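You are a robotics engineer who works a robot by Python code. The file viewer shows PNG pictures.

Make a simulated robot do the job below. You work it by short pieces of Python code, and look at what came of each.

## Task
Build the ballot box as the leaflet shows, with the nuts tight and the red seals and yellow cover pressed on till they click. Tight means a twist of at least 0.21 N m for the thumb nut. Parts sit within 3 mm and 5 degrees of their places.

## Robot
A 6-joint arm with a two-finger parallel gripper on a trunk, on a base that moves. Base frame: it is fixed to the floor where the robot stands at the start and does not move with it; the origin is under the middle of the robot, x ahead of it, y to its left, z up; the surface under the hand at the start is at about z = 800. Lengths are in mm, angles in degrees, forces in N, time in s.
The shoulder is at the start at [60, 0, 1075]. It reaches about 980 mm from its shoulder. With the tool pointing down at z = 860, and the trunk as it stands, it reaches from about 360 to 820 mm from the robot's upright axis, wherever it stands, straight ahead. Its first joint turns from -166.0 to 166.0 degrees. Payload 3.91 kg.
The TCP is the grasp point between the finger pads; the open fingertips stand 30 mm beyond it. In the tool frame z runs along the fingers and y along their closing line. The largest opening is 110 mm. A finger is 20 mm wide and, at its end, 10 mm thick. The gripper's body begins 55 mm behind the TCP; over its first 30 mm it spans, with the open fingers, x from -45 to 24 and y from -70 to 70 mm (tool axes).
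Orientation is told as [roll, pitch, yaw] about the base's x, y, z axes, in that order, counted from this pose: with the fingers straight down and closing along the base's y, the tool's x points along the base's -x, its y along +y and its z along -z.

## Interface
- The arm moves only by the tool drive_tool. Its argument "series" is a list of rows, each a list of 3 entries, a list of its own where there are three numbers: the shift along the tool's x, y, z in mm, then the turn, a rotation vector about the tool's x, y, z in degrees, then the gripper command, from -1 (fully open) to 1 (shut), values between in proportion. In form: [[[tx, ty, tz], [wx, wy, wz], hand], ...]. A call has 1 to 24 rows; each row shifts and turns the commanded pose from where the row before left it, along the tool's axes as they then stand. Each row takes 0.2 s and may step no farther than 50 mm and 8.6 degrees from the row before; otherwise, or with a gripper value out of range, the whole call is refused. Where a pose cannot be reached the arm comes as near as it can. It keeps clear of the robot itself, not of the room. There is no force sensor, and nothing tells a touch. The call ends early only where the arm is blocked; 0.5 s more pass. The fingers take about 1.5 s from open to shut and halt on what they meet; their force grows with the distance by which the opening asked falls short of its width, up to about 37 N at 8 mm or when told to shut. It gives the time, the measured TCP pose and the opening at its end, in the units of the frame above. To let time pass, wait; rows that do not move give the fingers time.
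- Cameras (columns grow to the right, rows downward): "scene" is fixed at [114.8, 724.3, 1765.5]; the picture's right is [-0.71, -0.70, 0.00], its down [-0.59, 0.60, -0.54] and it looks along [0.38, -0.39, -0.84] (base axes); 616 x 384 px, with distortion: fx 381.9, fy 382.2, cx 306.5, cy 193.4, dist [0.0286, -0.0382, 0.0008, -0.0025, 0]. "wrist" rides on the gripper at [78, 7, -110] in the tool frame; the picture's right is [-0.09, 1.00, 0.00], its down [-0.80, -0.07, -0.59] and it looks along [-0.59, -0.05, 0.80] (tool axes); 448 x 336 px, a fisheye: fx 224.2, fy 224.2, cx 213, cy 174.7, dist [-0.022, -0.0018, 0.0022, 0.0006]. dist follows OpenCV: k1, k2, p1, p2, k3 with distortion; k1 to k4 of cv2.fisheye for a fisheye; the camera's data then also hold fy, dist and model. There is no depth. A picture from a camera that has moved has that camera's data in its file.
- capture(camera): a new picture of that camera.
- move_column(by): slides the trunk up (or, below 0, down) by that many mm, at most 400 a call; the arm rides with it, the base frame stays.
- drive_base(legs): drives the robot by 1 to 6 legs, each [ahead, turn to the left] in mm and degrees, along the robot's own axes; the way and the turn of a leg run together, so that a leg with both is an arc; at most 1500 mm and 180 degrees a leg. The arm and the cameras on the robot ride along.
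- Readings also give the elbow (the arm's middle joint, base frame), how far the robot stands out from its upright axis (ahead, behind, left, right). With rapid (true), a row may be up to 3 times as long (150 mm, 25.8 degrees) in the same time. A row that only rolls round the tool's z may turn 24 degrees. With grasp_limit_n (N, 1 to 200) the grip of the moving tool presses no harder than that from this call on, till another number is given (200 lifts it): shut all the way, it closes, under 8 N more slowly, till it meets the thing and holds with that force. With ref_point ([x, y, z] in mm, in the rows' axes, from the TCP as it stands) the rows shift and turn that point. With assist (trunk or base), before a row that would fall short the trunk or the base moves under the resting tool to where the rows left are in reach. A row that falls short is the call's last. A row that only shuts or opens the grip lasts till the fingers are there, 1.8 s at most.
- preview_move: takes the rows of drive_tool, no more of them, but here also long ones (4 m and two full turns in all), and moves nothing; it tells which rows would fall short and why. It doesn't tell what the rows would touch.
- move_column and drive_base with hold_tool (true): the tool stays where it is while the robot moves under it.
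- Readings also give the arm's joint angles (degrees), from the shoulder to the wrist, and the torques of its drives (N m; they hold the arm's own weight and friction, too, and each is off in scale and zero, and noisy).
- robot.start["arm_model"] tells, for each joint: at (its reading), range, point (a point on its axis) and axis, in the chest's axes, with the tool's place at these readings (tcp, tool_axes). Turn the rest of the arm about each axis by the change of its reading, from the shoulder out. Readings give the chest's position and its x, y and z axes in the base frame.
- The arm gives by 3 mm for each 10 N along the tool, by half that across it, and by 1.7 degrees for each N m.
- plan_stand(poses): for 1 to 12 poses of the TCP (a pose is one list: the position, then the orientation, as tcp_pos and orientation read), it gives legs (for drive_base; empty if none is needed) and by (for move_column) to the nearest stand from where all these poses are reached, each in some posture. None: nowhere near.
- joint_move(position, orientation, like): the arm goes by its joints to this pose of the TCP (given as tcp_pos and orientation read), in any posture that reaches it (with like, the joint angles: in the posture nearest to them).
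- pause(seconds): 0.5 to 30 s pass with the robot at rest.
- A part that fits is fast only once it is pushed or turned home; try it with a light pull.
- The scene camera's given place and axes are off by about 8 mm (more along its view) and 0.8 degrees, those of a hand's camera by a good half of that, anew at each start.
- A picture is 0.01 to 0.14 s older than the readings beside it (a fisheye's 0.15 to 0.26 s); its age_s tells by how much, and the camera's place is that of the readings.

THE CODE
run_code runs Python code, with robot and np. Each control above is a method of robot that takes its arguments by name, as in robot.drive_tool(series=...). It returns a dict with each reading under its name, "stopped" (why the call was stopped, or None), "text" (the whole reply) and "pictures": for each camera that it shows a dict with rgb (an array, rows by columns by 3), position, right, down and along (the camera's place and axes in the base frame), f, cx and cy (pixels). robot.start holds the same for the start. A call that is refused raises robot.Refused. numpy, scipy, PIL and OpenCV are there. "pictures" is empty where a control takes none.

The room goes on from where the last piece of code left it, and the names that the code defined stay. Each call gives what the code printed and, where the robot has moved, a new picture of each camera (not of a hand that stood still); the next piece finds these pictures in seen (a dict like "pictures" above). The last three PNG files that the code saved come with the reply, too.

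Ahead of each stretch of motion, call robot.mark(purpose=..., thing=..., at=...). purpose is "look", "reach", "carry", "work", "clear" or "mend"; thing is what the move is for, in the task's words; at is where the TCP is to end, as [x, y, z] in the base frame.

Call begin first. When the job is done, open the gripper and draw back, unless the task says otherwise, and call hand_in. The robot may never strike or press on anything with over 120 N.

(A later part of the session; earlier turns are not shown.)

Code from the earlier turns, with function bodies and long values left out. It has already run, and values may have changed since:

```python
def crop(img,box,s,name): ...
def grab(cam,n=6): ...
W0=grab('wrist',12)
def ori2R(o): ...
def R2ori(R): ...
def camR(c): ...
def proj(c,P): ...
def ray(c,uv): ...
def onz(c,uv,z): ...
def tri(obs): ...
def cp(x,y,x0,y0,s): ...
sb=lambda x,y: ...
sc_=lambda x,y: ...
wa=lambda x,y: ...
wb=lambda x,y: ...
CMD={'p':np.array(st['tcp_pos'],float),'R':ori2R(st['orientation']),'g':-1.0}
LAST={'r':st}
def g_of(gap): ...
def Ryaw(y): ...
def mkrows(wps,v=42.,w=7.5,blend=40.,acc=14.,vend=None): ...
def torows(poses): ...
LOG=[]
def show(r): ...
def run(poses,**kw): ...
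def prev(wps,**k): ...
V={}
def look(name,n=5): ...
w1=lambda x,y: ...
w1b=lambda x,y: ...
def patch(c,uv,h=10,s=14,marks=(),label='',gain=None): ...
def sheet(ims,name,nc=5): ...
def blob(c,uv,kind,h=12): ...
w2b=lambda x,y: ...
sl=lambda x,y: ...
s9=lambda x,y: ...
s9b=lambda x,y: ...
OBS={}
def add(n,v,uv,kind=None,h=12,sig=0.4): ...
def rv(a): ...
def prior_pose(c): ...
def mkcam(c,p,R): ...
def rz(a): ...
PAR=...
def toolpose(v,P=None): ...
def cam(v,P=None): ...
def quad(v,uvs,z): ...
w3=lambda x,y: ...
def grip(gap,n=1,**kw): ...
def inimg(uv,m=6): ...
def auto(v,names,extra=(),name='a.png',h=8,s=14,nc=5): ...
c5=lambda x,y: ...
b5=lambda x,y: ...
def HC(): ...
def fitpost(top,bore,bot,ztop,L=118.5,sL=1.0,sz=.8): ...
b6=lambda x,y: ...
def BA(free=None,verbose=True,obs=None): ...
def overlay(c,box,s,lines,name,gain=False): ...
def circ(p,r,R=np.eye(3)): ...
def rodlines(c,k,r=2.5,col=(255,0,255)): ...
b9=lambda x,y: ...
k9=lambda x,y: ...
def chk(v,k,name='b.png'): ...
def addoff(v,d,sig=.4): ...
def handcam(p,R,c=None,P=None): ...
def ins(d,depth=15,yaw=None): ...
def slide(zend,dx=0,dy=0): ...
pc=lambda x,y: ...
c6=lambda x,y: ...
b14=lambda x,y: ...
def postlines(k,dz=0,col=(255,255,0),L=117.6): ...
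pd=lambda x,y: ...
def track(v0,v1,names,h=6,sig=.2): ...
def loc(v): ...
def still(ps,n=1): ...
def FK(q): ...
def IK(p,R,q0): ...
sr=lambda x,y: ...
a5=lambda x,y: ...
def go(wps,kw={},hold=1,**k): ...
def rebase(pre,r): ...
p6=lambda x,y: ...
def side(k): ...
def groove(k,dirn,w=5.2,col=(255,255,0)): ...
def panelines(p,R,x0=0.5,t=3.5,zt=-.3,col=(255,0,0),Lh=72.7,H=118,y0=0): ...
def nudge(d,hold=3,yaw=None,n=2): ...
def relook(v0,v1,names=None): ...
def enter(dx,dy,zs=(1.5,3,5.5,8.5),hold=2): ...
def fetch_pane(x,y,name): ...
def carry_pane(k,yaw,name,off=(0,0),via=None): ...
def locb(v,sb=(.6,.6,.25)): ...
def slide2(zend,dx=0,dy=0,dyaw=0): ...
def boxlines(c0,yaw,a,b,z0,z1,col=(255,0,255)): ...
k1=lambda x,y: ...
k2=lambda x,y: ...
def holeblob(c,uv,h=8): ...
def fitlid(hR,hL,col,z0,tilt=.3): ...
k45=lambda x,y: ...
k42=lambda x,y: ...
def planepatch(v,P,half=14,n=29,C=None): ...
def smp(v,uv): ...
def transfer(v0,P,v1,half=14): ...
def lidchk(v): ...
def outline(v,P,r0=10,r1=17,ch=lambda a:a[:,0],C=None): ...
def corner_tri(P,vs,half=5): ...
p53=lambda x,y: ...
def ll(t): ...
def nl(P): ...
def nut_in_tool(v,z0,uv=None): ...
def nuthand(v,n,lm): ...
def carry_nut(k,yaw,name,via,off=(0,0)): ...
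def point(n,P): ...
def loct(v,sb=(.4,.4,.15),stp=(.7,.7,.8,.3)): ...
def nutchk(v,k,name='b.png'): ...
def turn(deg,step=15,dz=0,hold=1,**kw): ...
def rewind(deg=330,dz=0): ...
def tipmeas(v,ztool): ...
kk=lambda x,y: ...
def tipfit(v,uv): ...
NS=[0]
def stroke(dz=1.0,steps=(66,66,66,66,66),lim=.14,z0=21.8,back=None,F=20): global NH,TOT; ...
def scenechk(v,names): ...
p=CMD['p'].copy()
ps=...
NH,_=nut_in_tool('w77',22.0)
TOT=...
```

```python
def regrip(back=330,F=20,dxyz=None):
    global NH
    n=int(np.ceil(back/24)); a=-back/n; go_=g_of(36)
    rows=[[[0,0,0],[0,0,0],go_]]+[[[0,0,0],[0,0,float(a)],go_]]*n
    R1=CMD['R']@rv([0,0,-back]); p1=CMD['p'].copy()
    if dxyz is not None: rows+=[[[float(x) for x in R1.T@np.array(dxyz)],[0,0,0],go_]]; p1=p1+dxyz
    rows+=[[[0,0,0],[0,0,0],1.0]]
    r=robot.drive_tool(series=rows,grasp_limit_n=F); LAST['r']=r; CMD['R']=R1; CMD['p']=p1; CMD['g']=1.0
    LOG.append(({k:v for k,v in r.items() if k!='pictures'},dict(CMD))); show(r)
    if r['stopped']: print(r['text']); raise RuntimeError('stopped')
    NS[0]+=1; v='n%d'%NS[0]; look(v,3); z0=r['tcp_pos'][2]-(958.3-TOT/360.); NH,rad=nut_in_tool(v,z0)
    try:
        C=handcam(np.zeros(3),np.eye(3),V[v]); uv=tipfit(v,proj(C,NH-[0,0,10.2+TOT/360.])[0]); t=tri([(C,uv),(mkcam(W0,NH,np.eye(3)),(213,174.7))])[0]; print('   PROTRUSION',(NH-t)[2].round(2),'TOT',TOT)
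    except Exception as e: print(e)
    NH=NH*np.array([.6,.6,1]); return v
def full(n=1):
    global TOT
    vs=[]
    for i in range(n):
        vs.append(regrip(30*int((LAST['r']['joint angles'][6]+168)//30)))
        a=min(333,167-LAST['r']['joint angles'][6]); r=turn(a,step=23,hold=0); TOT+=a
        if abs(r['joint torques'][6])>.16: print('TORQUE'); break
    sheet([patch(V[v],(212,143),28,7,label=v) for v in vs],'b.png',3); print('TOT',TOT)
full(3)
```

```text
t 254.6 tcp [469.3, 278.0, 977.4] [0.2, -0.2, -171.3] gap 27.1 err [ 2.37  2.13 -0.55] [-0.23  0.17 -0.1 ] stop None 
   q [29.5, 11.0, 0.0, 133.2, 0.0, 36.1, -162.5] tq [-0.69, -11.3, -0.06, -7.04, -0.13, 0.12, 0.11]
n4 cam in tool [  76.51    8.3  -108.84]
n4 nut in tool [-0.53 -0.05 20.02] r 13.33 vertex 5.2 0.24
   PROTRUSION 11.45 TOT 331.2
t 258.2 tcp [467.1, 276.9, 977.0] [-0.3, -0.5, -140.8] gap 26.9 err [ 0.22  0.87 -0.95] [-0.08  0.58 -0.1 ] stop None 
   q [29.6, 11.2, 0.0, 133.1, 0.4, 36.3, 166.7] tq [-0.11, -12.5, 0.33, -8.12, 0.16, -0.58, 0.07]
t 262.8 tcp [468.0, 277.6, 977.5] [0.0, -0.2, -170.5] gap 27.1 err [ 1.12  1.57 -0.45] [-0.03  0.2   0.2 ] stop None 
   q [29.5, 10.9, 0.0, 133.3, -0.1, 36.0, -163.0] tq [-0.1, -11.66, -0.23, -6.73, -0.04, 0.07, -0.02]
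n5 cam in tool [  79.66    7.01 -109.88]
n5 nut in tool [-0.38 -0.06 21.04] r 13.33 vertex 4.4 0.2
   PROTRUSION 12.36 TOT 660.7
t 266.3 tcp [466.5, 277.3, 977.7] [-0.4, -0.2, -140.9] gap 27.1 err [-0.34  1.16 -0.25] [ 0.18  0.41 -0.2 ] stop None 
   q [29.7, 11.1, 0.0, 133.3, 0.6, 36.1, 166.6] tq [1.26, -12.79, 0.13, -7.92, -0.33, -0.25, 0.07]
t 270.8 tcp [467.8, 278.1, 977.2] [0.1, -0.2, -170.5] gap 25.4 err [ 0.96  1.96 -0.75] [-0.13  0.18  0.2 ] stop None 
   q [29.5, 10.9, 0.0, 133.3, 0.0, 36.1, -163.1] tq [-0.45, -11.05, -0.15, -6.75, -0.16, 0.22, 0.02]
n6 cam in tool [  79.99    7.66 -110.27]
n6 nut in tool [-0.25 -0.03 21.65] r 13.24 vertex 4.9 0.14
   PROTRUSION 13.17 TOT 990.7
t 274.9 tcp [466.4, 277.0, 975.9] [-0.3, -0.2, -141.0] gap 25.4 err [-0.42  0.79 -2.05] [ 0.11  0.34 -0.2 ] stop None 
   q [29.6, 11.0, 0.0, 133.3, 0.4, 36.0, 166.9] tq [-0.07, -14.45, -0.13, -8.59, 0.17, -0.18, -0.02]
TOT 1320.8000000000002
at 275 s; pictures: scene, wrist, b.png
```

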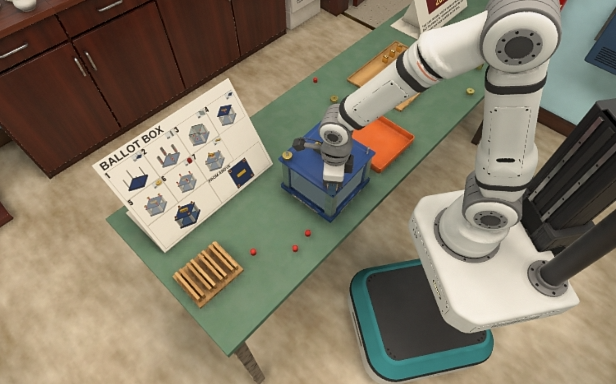

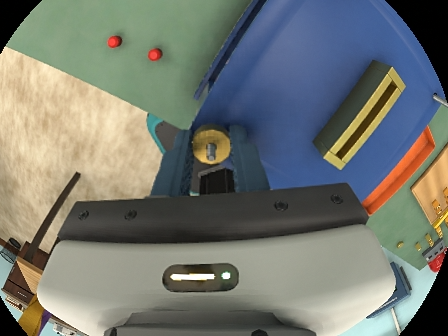

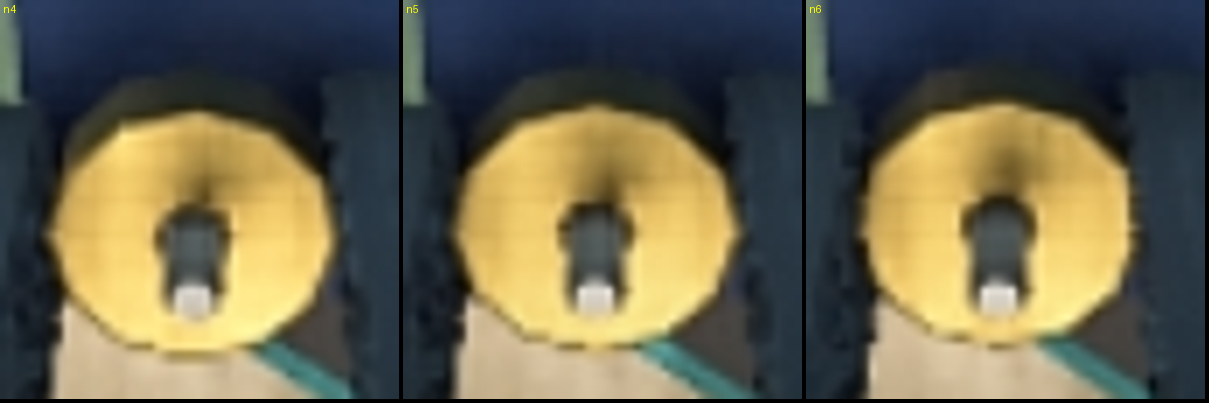

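```python
def finish(first=1450,step=16,goal=.33,mx=1600):
    global TOT
    v=regrip(270,F=32)
    a=first-TOT; r=turn(a,step=23,hold=0); TOT+=a
    while r['joint torques'][6]<goal and TOT<mx and r['joint angles'][6]+step<170:
        r=turn(step,step=step/2,hold=0); TOT+=step; print('   TOT',TOT)
    look(v+'e',3); nut_in_tool(v+'e',r['tcp_pos'][2]-954.3)
    sheet([patch(V[u],(212,143),28,9,label=u) for u in (v,v+'e')],'b.png',3)
finish()
```

```text
t 279.2 tcp [467.2, 276.2, 978.0] [0.5, -0.1, 129.2] gap 25.1 err [ 0.38 -0.01  0.05] [-0.24  0.45  0.  ] stop None 
   q [29.5, 10.9, 0.0, 133.2, -0.1, 36.4, -102.8] tq [-1.12, -12.7, -0.24, -9.28, 0.12, -0.89, 0.0]
n7 cam in tool [  78.46    6.25 -108.79]
n7 nut in tool [-0.26 -0.06 23.37] r 13.46 vertex 5.5 0.29
   PROTRUSION 15.89 TOT 1320.8000000000002
t 281.0 tcp [466.8, 276.7, 978.5] [0.2, 0.4, 0.3] gap 25.1 err [0.2  0.31 0.55] [0.2 0.4 0.3] stop None 
   q [29.6, 10.8, 0.0, 133.4, 0.5, 36.2, 25.6] tq [-1.04, -12.71, -0.09, -8.29, 0.33, -0.61, 0.17]
t 281.7 tcp [466.8, 276.8, 978.4] [0.3, 0.4, -15.4] gap 25.1 err [0.19 0.37 0.45] [0.4 0.3 0.6] stop None 
   q [29.7, 10.8, 0.0, 133.4, 0.7, 36.0, 40.9] tq [-0.21, -13.04, -0.08, -8.67, 0.63, -0.78, 0.38]
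   TOT 1466.0
n7e cam in tool [  78.09    7.9  -109.02]
n7e nut in tool [-0.61 -0.06 24.1 ] r 13.46 vertex 4.7 0.19
at 282 s; pictures: scene, wrist, b.png
```

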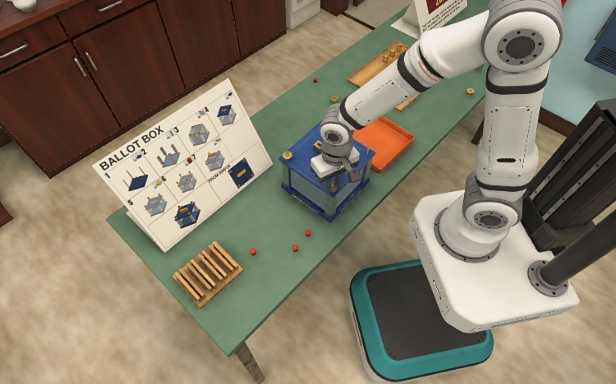

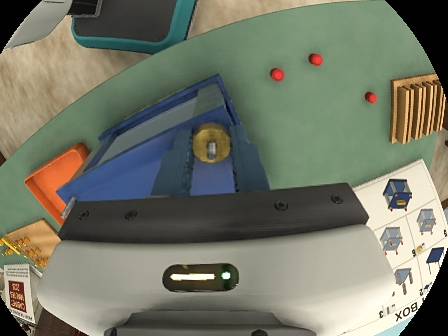

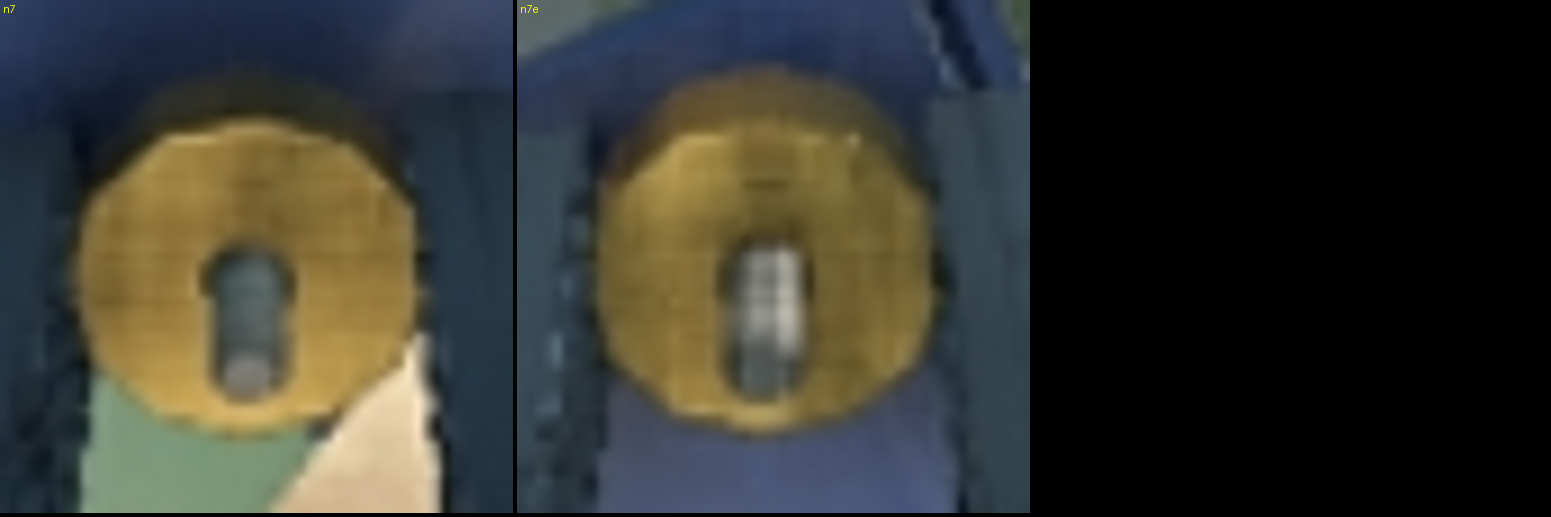

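```python
robot.mark(purpose='clear',thing='thumb nut',at=[466.6,276.4,1055])
grip(42,grasp_limit_n=20); p=CMD['p'].copy()
go([((p[0],p[1],1055),15,45)],hold=0)
robot.mark(purpose='reach',thing='thumb nut',at=[459.2,-478.3,833])
pre=dict(LAST['r']); r=robot.drive_base(legs=[[-80,0],[0,-75.6],[70,0]]); LAST['r']=r; print(r['text']); rebase(pre,r); show(r)
V['S7']=grab('scene',8); scenechk('S7',['nut3','nut4','seal1','seal2','seal3','seal4','NLtop','NRtop','FRtop','FLtop','leafBR','rackNR','trNR','tcNL','tcFL'])
```

```text
t 282.9 tcp [467.7, 277.4, 978.5] [0.1, 0.4, -15.9] gap 42.2 err [1.09 0.97 0.55] [0.21 0.36 0.1 ] stop None 
   q [29.7, 10.8, 0.0, 133.3, 0.7, 36.2, 41.6] tq [0.01, -11.59, 0.01, -6.43, 0.0, 0.12, 0.04]
t 284.9 tcp [467.5, 277.2, 1053.7] [0.3, 0.3, 14.8] gap 44.5 err [ 0.89  0.77 -1.3 ] [ 0.21  0.37 -0.2 ] stop None 
   q [29.7, 2.3, 0.0, 128.5, 0.4, 49.3, 11.0] tq [-0.36, -9.09, -0.24, -8.37, -0.03, 0.03, 0.1]
t: 290.6
tcp_pos: [410.4, -318.4, 1056.0]
orientation: [0.3, 0.2, -63.2]
finger_gap: 44.5
joint angles: [29.7, 2.3, 0.0, 128.5, 0.4, 49.4, 11.1]
joint torques: [-0.04, -10.04, 0.17, -8.07, 0.05, 0.02, 0.0]
elbow: [223.3, -82.3, 1472.3]
trunk travel left (down, up): [-500.0, 110.0]
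robot x, y, heading: [135.1, -11.6, -22.2]
stands out: [430.0, 260.0, 263.0, 263.0]
chest position: [132.9, -14.7, 1074.6]
chest axes: [[0.9258, -0.3781, 0.0004], [0.3781, 0.9258, -0.0001], [-0.0004, 0.0003, 1.0]]
-78.04373174986591 [ 409.83 -319.25 1055.  ] [  0.     0.   -63.04]
t 290.6 tcp [410.4, -318.4, 1056.0] [0.3, 0.2, -63.2] gap 44.5 err [0.57 0.85 1.  ] [ 0.31 -0.18 -0.16] stop None 
   q [29.7, 2.3, 0.0, 128.5, 0.4, 49.4, 11.1] tq [-0.04, -10.04, 0.17, -8.07, 0.05, 0.02, 0.0]
at 291 s; pictures: scene, wrist, a.png
```

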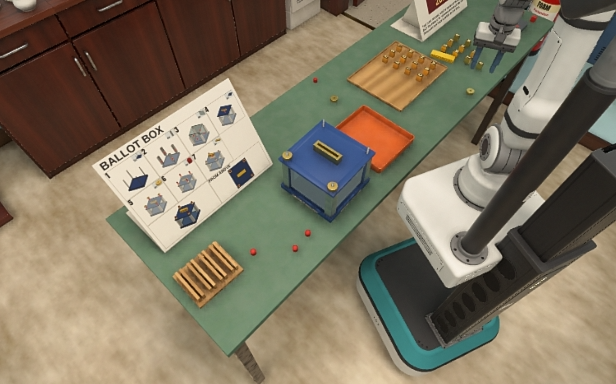

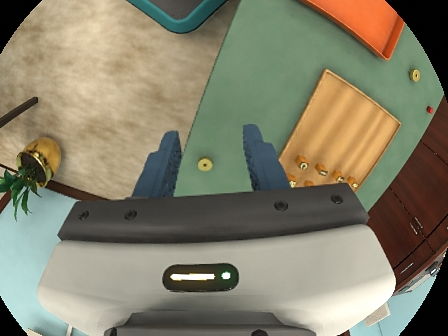

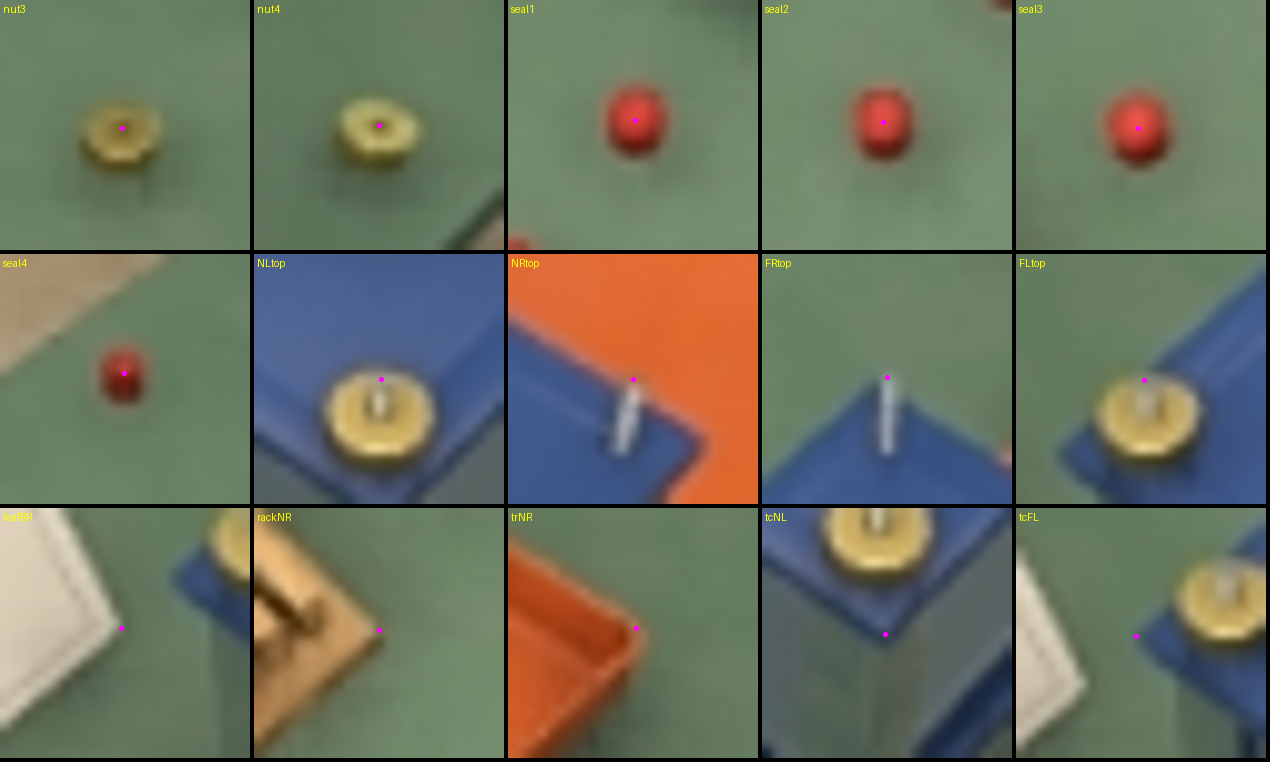

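```python
SH=np.array([188.5,-37.4])
def hover_pick(x,y,yaw,name,via=[],gap=45,z=866,zz=930):
    ps=mkrows(via+[((x,y,zz),yaw,gap),((x,y,z+6),yaw,gap)],blend=35)
    ps+=[(np.array([x,y,z_]),Ryaw(yaw),g_of(gap)) for z_ in (z+2,z,z,z)]
    run(ps); c=look(name); c['vs']=np.array([2,2,2,.2,.2,.4])
hover_pick(459.2,-478.3,7,'w79')
NH,_=nut_in_tool('w79',LAST['r']['tcp_pos'][2]-810.5); crop(V['w79']['rgb'],(0,0,448,230),3,'b.png')
```

```text
t 294.2 tcp [460.0, -478.0, 866.6] [0.0, -0.4, 6.9] gap 44.5 err [0.8 0.3 0.6] [ 0.05 -0.4  -0.1 ] stop None 
   q [36.3, 39.3, 0.0, 107.5, 0.6, 33.2, -65.9] tq [-0.29, -20.22, -0.01, -6.36, -0.01, -0.02, 0.04]
w79 cam in tool [  76.52    7.24 -110.54]
w79 nut in tool [ 1.77  0.9  56.1 ] r 13.48 vertex 14.9 0.16
at 294 s; pictures: scene, wrist, b.png
```

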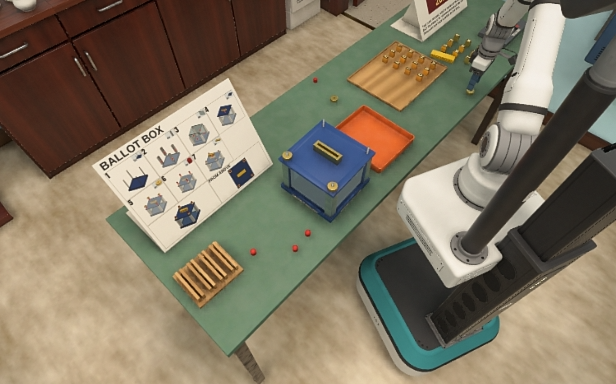

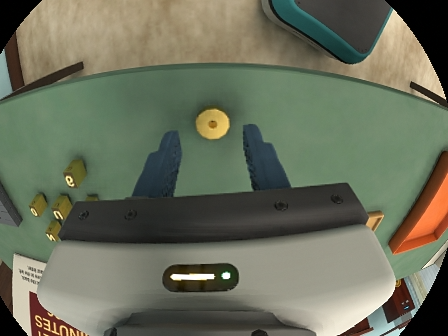

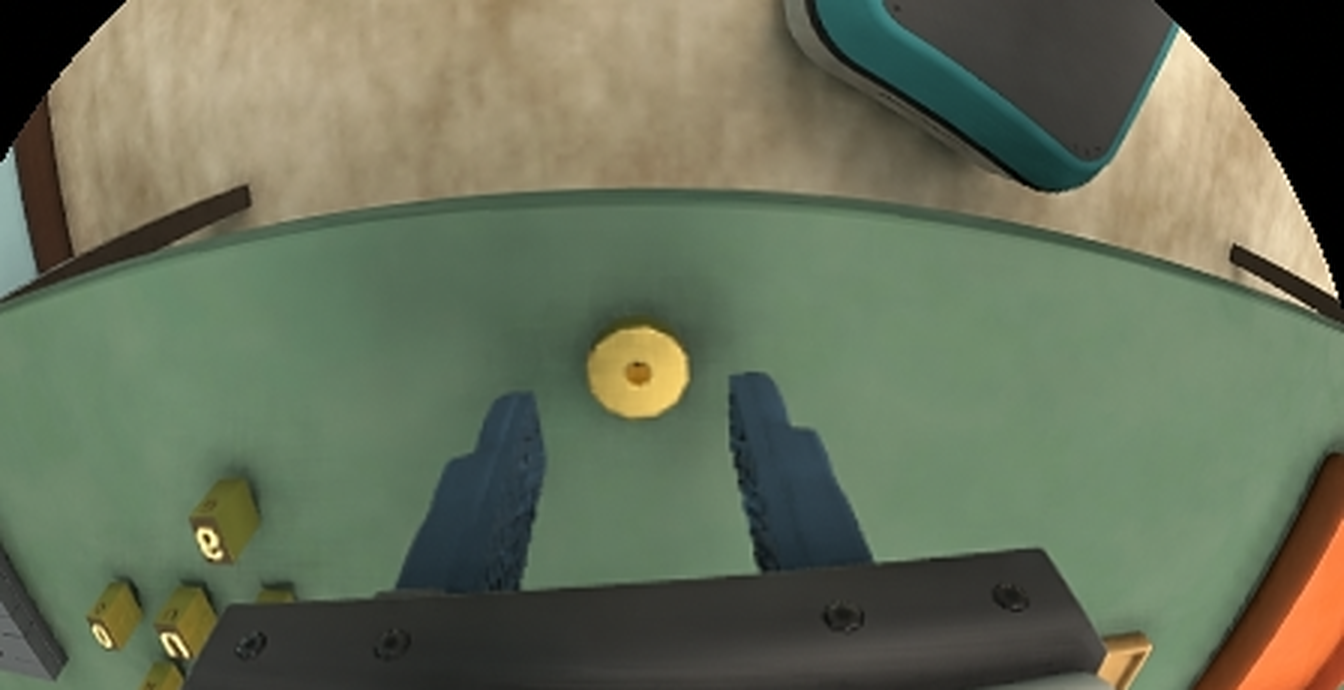

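```python
def down_grip(d,yaw,name,zf=833.2):
    p=CMD['p']+CMD['R']@np.array([d[0],d[1],0])
    ps=[(np.array([p[0],p[1],z]),Ryaw(yaw),g_of(g)) for z,g in ((858,45),(846,44),(837,42),(zf,41),(zf,41))]
    run(ps); grip(0,grasp_limit_n=20); look(name,4)
down_grip((1.3,.9),7,'w80')
NH,rad=nut_in_tool('w80',LAST['r']['tcp_pos'][2]-810.7); crop(V['w80']['rgb'],(176,108,250,178),10,'b.png')
```

```text
t 295.5 tcp [458.0, -477.0, 833.2] [0.0, -0.4, 6.9] gap 41.4 err [0.2  0.57 0.  ] [ 0.05 -0.4  -0.1 ] stop None 
   q [36.5, 43.0, 0.0, 107.6, 0.7, 29.5, -66.2] tq [-0.02, -21.78, 0.0, -5.62, 0.02, 0.0, 0.0]
t 296.8 tcp [458.3, -477.2, 833.4] [0.1, -0.4, 6.9] gap 25.6 err [0.5  0.37 0.2 ] [ 0.15 -0.38 -0.1 ] stop None 
   q [36.5, 43.0, 0.0, 107.5, 0.6, 29.6, -66.1] tq [-0.28, -21.12, 0.3, -6.01, -0.12, 0.01, 0.04]
w80 cam in tool [  76.72    6.65 -109.73]
w80 nut in tool [-0.5  -0.05 22.7 ] r 13.57 vertex 11.0 0.18
at 297 s; pictures: scene, wrist, b.png
```

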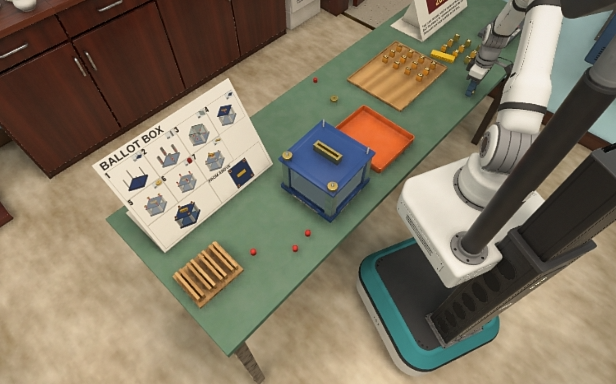

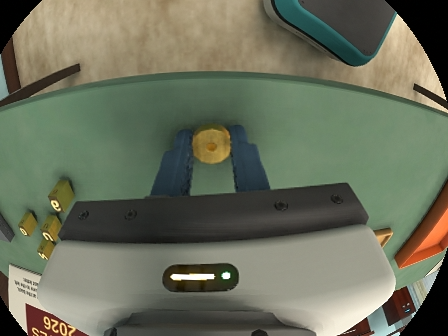

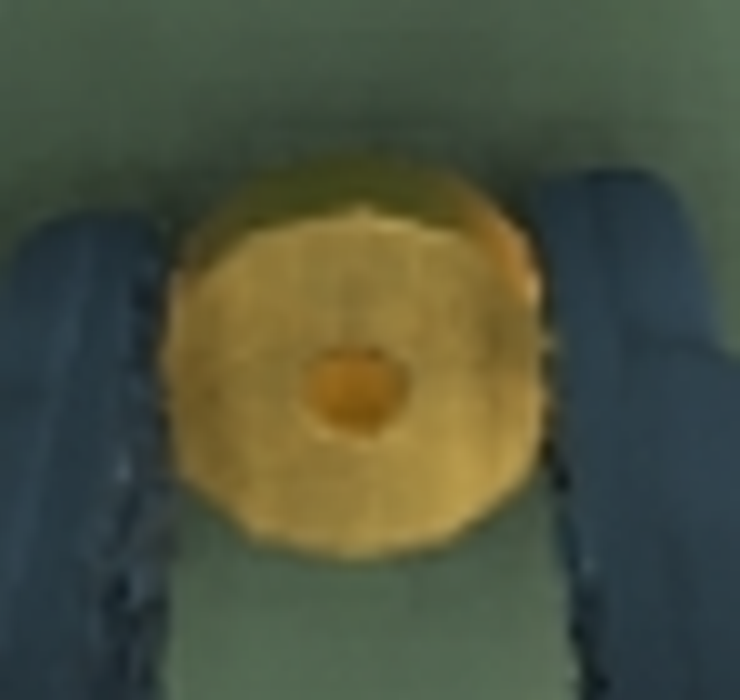

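```python
p=CMD['p'].copy(); NH[2]=22.5
via=[((p[0],p[1],900),17),((555,-220,1030),85),((545,30,1045),155)]
T=point('NRtop',PAR)
prev(via+[((T[0],T[1],1040),192),((T[0],T[1],978),192)],blend=25,acc=11)
```

```text
every row is in reach
at 297 s; pictures: scene, wrist
```

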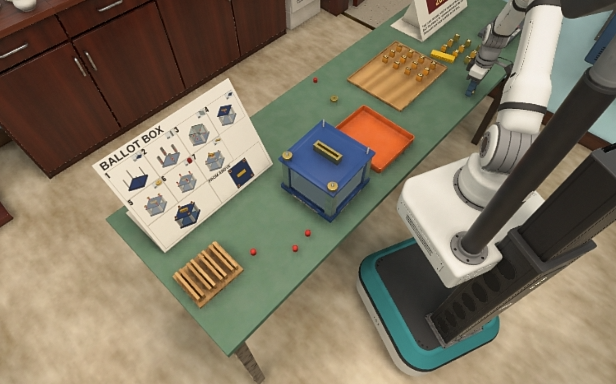

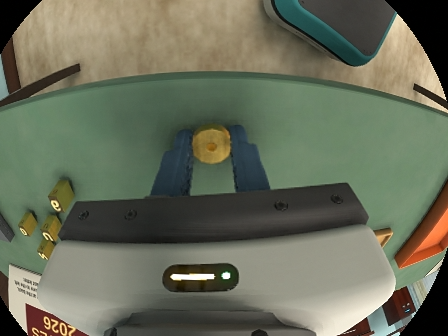

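```python
c=carry_nut('NR',192,'w81',via)
auto('w81',['seal2','seal3'],['tcNL','tcNR','NLtop','NRbase','ccNL','ccNR','trNR','wdNL','trFR'])
```

```text
T [ 480.42  117.18 1004.75]
t 304.4 tcp [485.2, 118.0, 1013.8] [-0.3, 0.1, -168.6] gap 25.6 err [4.78 0.82 2.05] [ 0.31 -0.04 -0.6 ] stop None 
   q [-49.9, 3.3, 0.0, 135.4, 0.1, 41.3, -163.7] tq [-0.2, -9.19, -0.16, -7.6, -0.06, -0.01, 0.1]
w81 cam in tool [  78.39    7.24 -109.6 ]
at 304 s; pictures: scene, wrist, a.png
```

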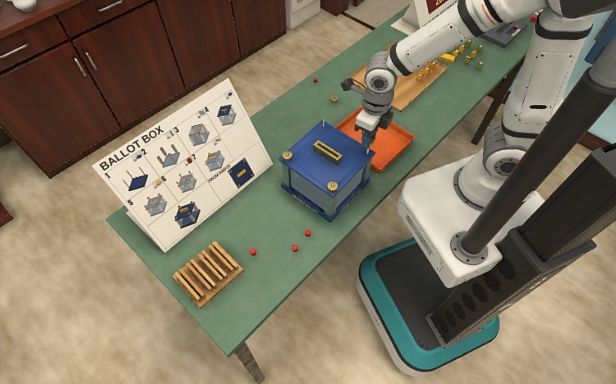

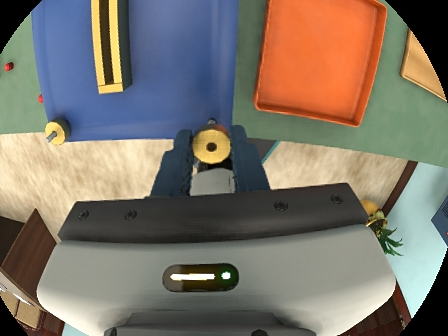

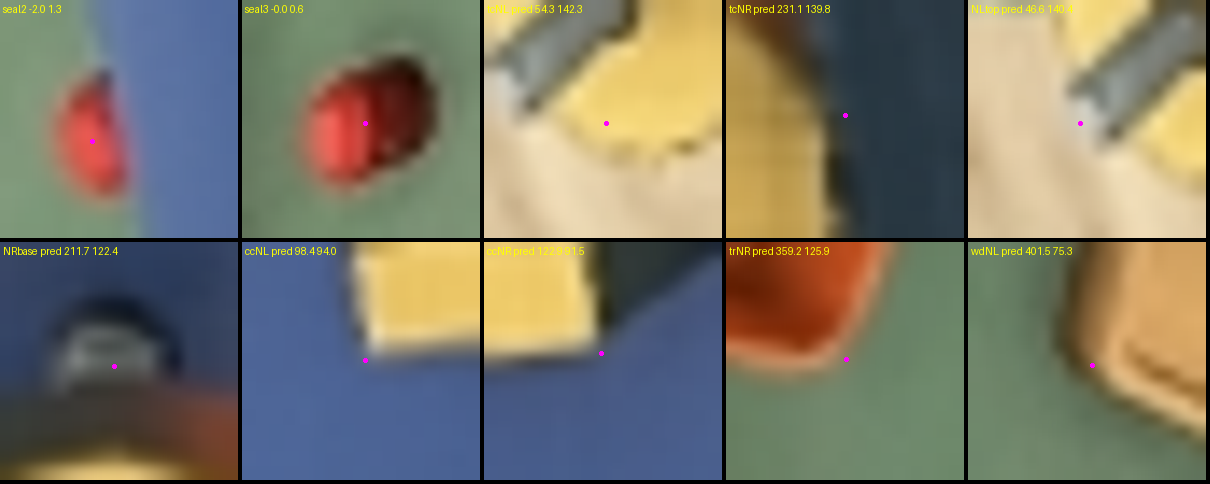

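```python
OBS.pop(('seal2','w81'))
addoff('w81',{'NRbase':(-.1,-.2),'NLtop':(.4,-.1),'ccNL':(.2,-.4),'ccNR':(-.1,-.4)},sig=.3)
V['w81']['vs']=np.array([2.5,2.5,2,.15,.15,.3])
loct('w81'); NH,_=nut_in_tool('w81',22.5); d=nutchk('w81','NR')
```

```text
cost 31.583789819518792 250
v_w81 [ 0.04 -0.07  0.73 -0.06 -0.03 -0.13] +- [0.6  0.53 0.57 0.1  0.14 0.12]
base [553.33 203.13   4.53  79.94  79.99 813.45 968.75] +- [0.38 0.38 0.13 0.   0.   0.   0.  ]
top [554.26 203.11 940.18   4.73] +- [0.45 0.58 0.65 0.31]
{}
tool [ 483.8   117.51 1013.71] [  -0.08    0.08 -168.55] cmd [ 480.42  117.18 1011.75]
w81 nut in tool [-0.58 -0.13 22.5 ] r 13.3 vertex 7.3 0.17
d [-3.29 -0.5  -8.96]
at 304 s; pictures: b.png
```

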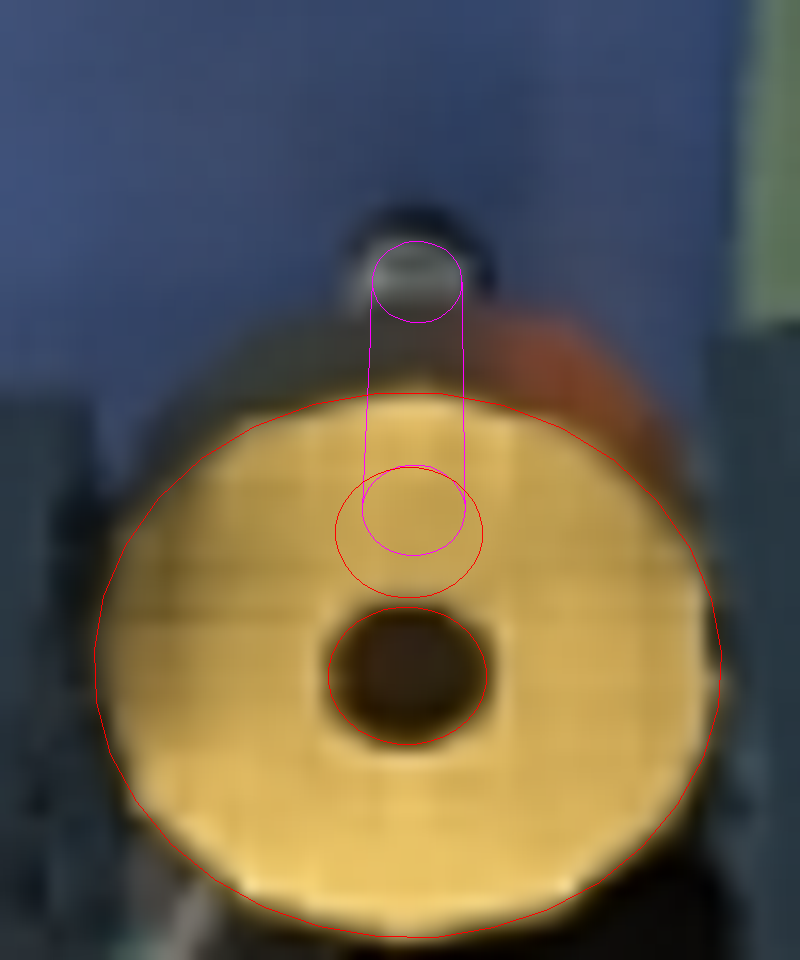

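```python
enter(-2.0,-.4,zs=(1.5,3.5,5.2,6)); relook('w81','w82'); NH,_=nut_in_tool('w82',22.5); d=nutchk('w82','NR')
```

```text
t 305.7 tcp [481.5, 118.3, 1008.8] [-0.3, 0.1, -168.6] gap 25.6 err [3.08 1.52 3.05] [ 0.31 -0.04 -0.6 ] stop None 
   q [-50.2, 3.6, 0.0, 136.2, 0.1, 40.1, -163.5] tq [-0.12, -9.2, -0.23, -7.31, -0.04, -0.04, 0.05]
w82 cam in tool [  78.31    6.61 -108.6 ]
seal3 [0.   0.51]; NRbase [-0.49 -0.06]; NLtop [0.13 0.35]; ccNL [-0.15  0.16]; ccNR [-0.18  0.22]; 
cost 32.54092588954621 257
v_w82 [ 0.15 -0.31  0.57 -0.05 -0.06 -0.11] +- [0.18 0.15 0.33 0.07 0.11 0.07]
{}
tool [ 480.78  117.44 1007.85] [  -0.05    0.14 -168.47] cmd [ 478.42  116.78 1005.75]
w82 nut in tool [-0.58 -0.11 22.5 ] r 13.29 vertex 7.2 0.15
d [-0.31 -0.4  -3.09]
at 306 s; pictures: scene, wrist, b.png
```

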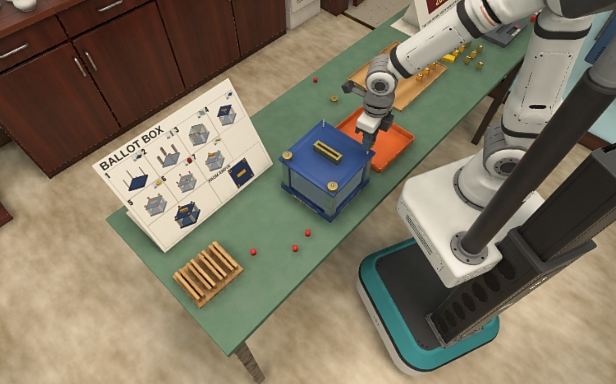

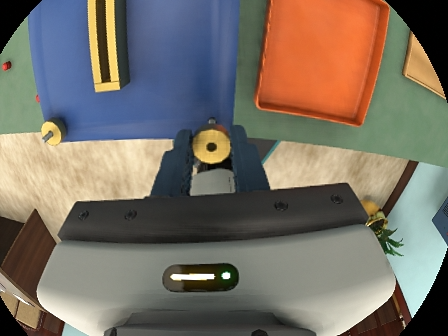

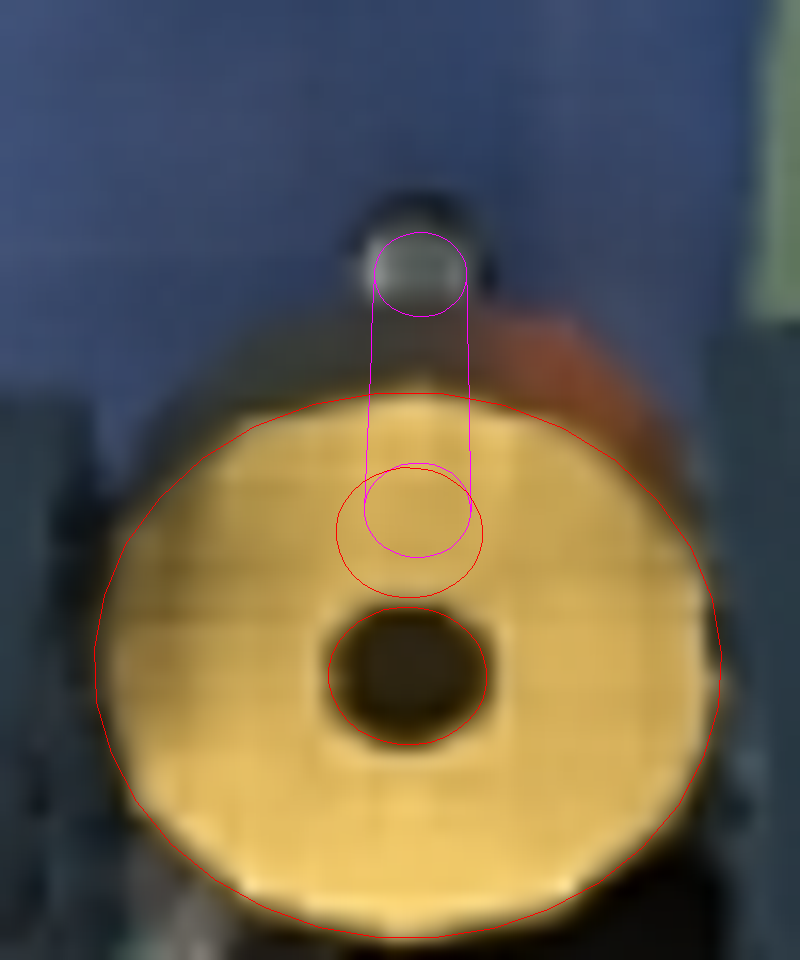

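```python
r=enter(0,-.3,zs=(1.5,3.5,6,9),hold=1)
if r['tcp_pos'][2]<1001.5:
    r=enter(0,0,zs=(4,10,15,18.5,20.3),hold=1)
    if r['tcp_pos'][2]<982.5:
        robot.mark(purpose='work',thing='thumb nut',at=[480,117,977])
        a=167-LAST['r']['joint angles'][6]; turn(a,step=22,hold=1); TOT=a
look('w83',3); nut_in_tool('w83',22.5); crop(V['w83']['rgb'],(176,108,250,178),10,'b.png')
```

```text
t 306.9 tcp [480.6, 117.4, 998.5] [-0.3, 0.0, -168.6] gap 25.6 err [2.18 0.92 1.75] [ 0.29  0.06 -0.6 ] stop None 
   q [-50.1, 4.8, 0.0, 136.8, 0.2, 38.4, -163.7] tq [-0.32, -10.24, -0.07, -7.21, -0.12, -0.08, 0.02]
t 308.2 tcp [480.1, 118.3, 981.6] [-0.4, 0.2, -168.0] gap 25.6 err [1.68 1.82 5.15] [ 0.43 -0.11  0.  ] stop None 
   q [-49.9, 7.0, 0.0, 137.9, 0.6, 34.8, -164.6] tq [0.65, -9.13, -0.21, -6.12, -0.57, -0.09, 0.09]
t 311.8 tcp [480.2, 117.9, 979.9] [0.1, 0.2, -139.9] gap 25.6 err [1.86 1.15 3.45] [ 0.05 -0.22 -0.3 ] stop None 
   q [-50.2, 7.1, 0.0, 138.0, 0.1, 34.7, 167.8] tq [0.61, -9.33, 0.03, -6.05, -0.53, -0.08, 0.09]
w83 cam in tool [  79.12    8.06 -109.41]
w83 nut in tool [-0.3  -0.13 22.5 ] r 13.37 vertex 6.3 0.27
at 312 s; pictures: scene, wrist, b.png
```

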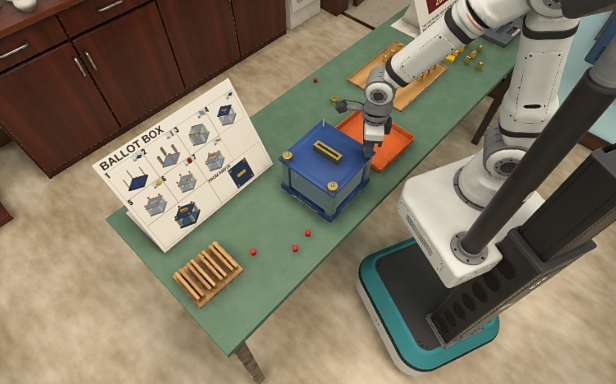

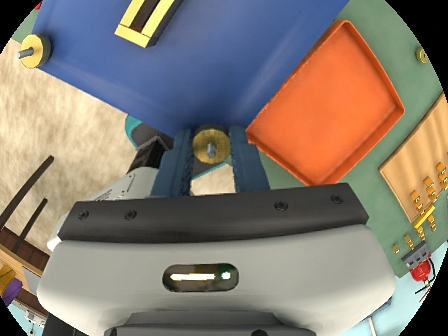

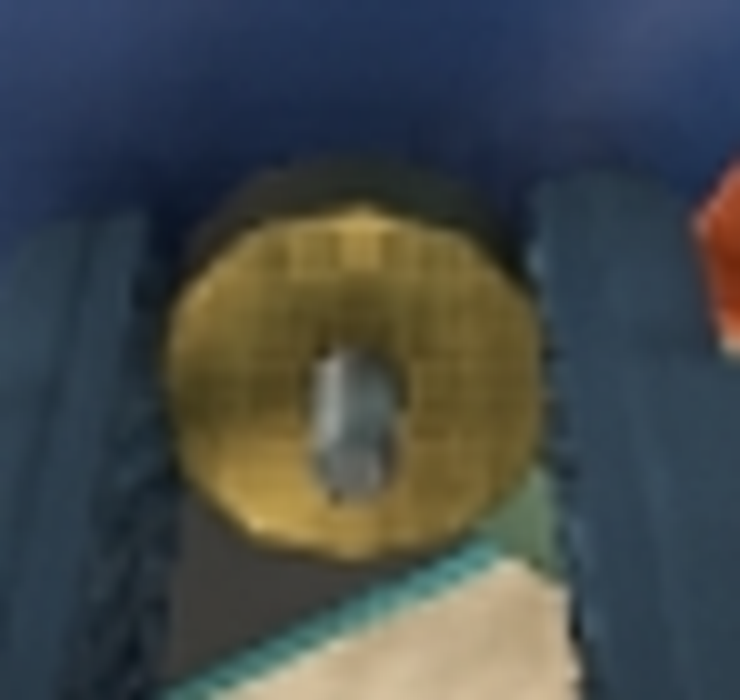

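```python
full(3)
```

```text
t 316.7 tcp [480.8, 118.0, 979.7] [-0.2, 0.1, -170.1] gap 26.7 err [2.46 1.25 3.25] [ 0.21 -0.06 -0.5 ] stop None 
   q [-50.0, 7.3, 0.0, 137.8, 0.3, 34.8, -162.4] tq [0.88, -10.77, -0.39, -6.51, -0.28, -0.22, -0.1]
n8 cam in tool [  79.64    7.4  -108.59]
n8 nut in tool [-1.5  -0.11 22.32] r 13.39 vertex 6.9 0.19
   PROTRUSION 10.88 TOT 331.6
t 320.0 tcp [479.5, 117.7, 978.3] [-0.2, 0.1, -139.5] gap 25.5 err [1.33 0.5  1.85] [ 0.22  0.05 -0.5 ] stop None 
   q [-50.0, 7.4, 0.0, 138.0, 0.4, 34.7, 167.0] tq [1.5, -10.93, -0.31, -10.61, -0.48, -1.22, 0.07]
t 325.0 tcp [481.0, 118.3, 979.2] [-0.4, 0.0, -169.4] gap 26.8 err [2.83 1.1  2.75] [ 0.39  0.07 -0.4 ] stop None 
   q [-50.0, 7.3, 0.0, 137.9, 0.6, 34.8, -163.3] tq [-0.6, -9.78, 0.03, -6.7, 0.05, 0.19, 0.05]
n9 cam in tool [  79.22    7.55 -109.56]
n9 nut in tool [-1.05 -0.1  22.74] r 13.4 vertex 23.0 0.17
   PROTRUSION 11.91 TOT 661.0
t 328.6 tcp [480.3, 116.9, 977.8] [0.0, 0.0, -140.0] gap 26.6 err [ 2.25 -0.6   1.35] [ 0.   0.  -0.7] stop None 
   q [-50.4, 7.4, 0.0, 137.9, -0.1, 34.8, 168.2] tq [-0.35, -12.56, -0.2, -9.69, 0.07, -0.63, 0.14]
t 333.3 tcp [481.1, 117.7, 978.8] [-0.1, 0.2, -169.7] gap 26.9 err [3.05 0.2  2.35] [ 0.13 -0.18 -0.4 ] stop None 
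   q [-50.2, 7.2, 0.0, 137.9, 0.1, 34.6, -162.4] tq [-1.67, -11.35, 0.02, -7.73, 0.53, -0.24, 0.15]
n10 cam in tool [  79.21    7.32 -110.84]
n10 nut in tool [-1.   -0.01 23.25] r 13.31 vertex 21.2 0.19
   PROTRUSION 12.58 TOT 991.3
t 336.7 tcp [480.2, 118.7, 978.8] [0.1, 0.3, -139.4] gap 27.1 err [2.28 0.91 2.35] [ 0.12 -0.29 -0.7 ] stop None 
   q [-50.4, 7.3, 0.0, 138.0, -0.1, 34.4, 167.6] tq [-0.24, -10.71, -0.04, -6.34, -0.15, -0.08, 0.04]
TOT 1320.6999999999998
at 337 s; pictures: scene, wrist, b.png
```

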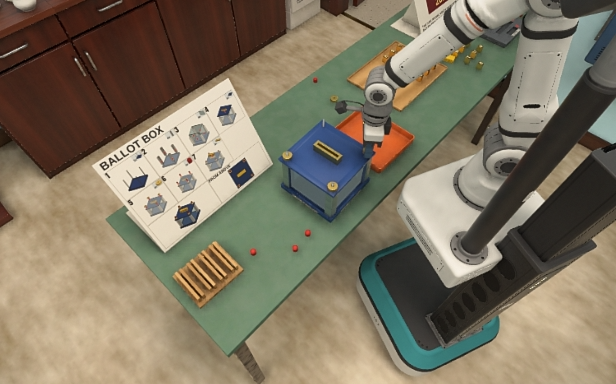

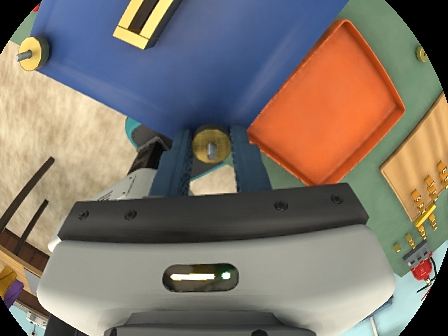

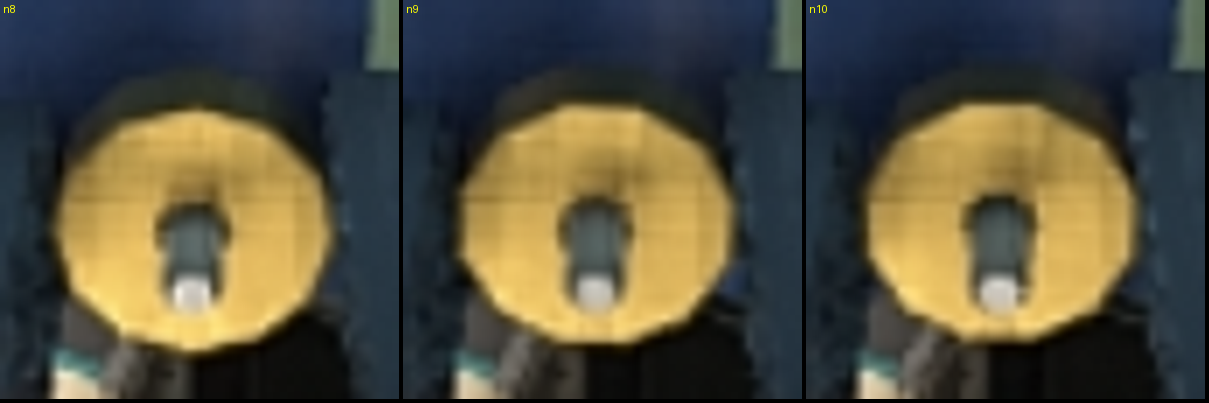

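```python
finish(first=1452)
```

```text
t 340.8 tcp [479.1, 117.3, 980.1] [-0.1, -0.3, 130.8] gap 27.0 err [ 1.18 -0.49  3.65] [ 0.29  0.12 -0.5 ] stop None 
   q [-50.0, 7.3, 0.0, 138.0, 0.6, 34.7, -103.5] tq [-0.35, -9.67, -0.28, -7.33, 0.08, -0.61, -0.05]
n11 cam in tool [  79.72    5.97 -109.23]
n11 nut in tool [-0.91 -0.21 25.47] r 13.53 vertex 23.2 0.15
   PROTRUSION 15.91 TOT 1320.6999999999998
t 342.4 tcp [479.6, 118.2, 979.6] [-0.1, -0.1, 0.1] gap 27.0 err [ 2.5  -0.21  3.15] [-0.1 -0.1  0.1] stop None 
   q [-50.5, 7.2, 0.0, 138.1, -0.3, 34.6, 28.4] tq [-1.24, -11.01, -0.14, -8.73, 0.77, -0.89, 0.14]
t 343.2 tcp [479.6, 118.4, 979.5] [0.0, -0.2, -15.8] gap 27.0 err [ 2.44 -0.15  3.05] [-0.05 -0.19  0.2 ] stop None 
   q [-50.4, 7.3, 0.0, 138.1, 0.0, 34.6, 44.0] tq [-0.31, -10.85, -0.34, -8.4, 0.64, -1.07, 0.18]
   TOT 1468.0
t 343.9 tcp [479.9, 118.3, 979.5] [0.1, -0.2, -31.6] gap 27.1 err [ 2.65 -0.38  3.05] [-0.02 -0.22  0.4 ] stop None 
   q [-50.5, 7.2, 0.0, 138.2, -0.2, 34.4, 60.1] tq [-0.46, -9.85, -0.4, -7.59, 0.43, -0.38, 0.28]
   TOT 1484.0
t 344.6 tcp [479.9, 118.4, 979.4] [0.3, 0.1, -48.2] gap 26.4 err [ 2.53 -0.37  2.95] [ 0.27 -0.16 -0.2 ] stop None 
   q [-50.4, 7.2, 0.0, 138.2, 0.1, 34.4, 76.4] tq [-1.03, -10.67, -0.14, -7.62, 0.44, -0.59, 0.15]
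   TOT 1500.0
t 345.6 tcp [479.0, 118.9, 977.8] [0.1, -0.1, -63.9] gap 25.1 err [1.48 0.07 1.35] [-0.05 -0.13  0.1 ] stop None 
   q [-50.6, 7.3, 0.0, 138.1, -0.3, 34.5, 92.6] tq [-1.21, -10.24, 0.14, -8.43, 0.86, -0.85, 0.51]
   TOT 1516.0
n11e cam in tool [  76.44    8.11 -110.02]
n11e nut in tool [-0.3  -0.21 23.5 ] r 13.72 vertex 20.9 0.38
at 346 s; pictures: scene, wrist, b.png
```

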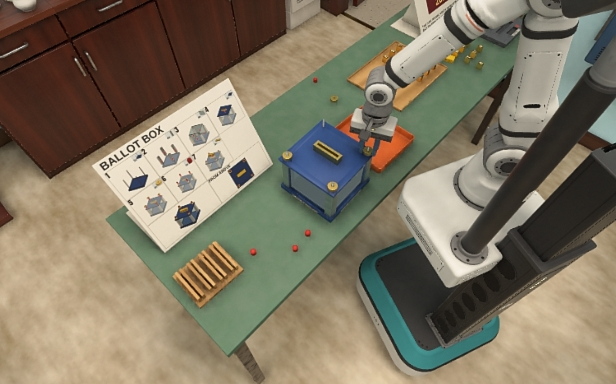

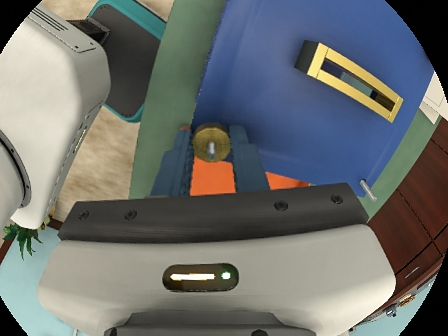

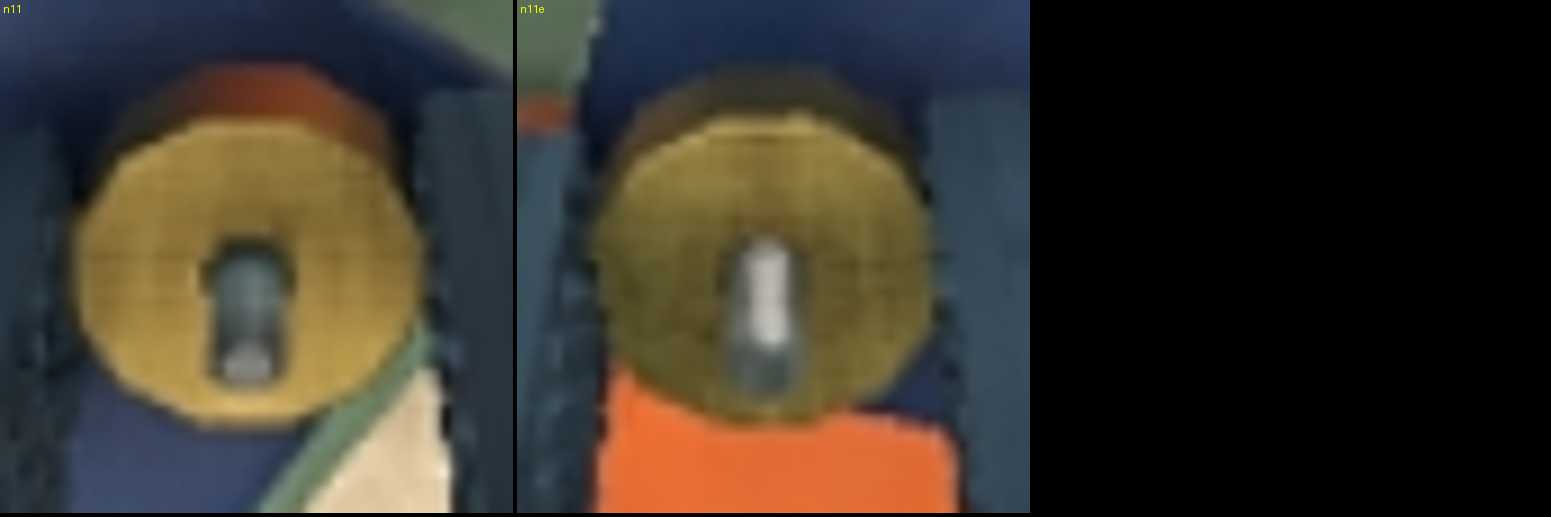

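```python
CMD['R']=rv([.22,-.12,-.2])@CMD['R']; CMD['p']=CMD['p']+[1.8,.5,2.6]
robot.mark(purpose='clear',thing='thumb nut',at=[479.5,118,1025])
grip(42,grasp_limit_n=20); p=CMD['p'].copy()
robot.mark(purpose='reach',thing='thumb nut',at=[789.5,-93.2,833])
hover_pick(789.5,-93.2,59,'w84',via=[((p[0],p[1],1030),-55,45),((640,-10,1020),5,45)])
NH,_=nut_in_tool('w84',LAST['r']['tcp_pos'][2]-810.5); crop(V['w84']['rgb'],(0,0,448,230),3,'b.png')
```

```text
t 346.4 tcp [479.6, 118.6, 978.3] [0.4, 0.5, -64.5] gap 42.1 err [ 0.28 -0.73 -0.75] [ 0.4  -0.02 -0.3 ] stop None 
   q [-50.1, 7.3, 0.0, 138.2, 0.8, 34.1, 91.7] tq [0.36, -10.88, -0.08, -6.14, 0.09, -0.05, -0.02]
t 351.4 tcp [791.1, -94.4, 867.3] [0.0, -0.2, 58.8] gap 44.5 err [ 1.6 -1.2  1.3] [ 0.17 -0.1  -0.2 ] stop None 
   q [-16.7, 48.0, 0.0, 88.5, 0.3, 43.4, -64.5] tq [-0.24, -23.69, -0.03, -7.66, 0.02, 0.14, 0.03]
w84 cam in tool [  79.39    5.47 -109.28]
w84 nut in tool [-1.56  2.59 56.8 ] r 13.58 vertex 15.2 0.17
at 351 s; pictures: scene, wrist, b.png
```

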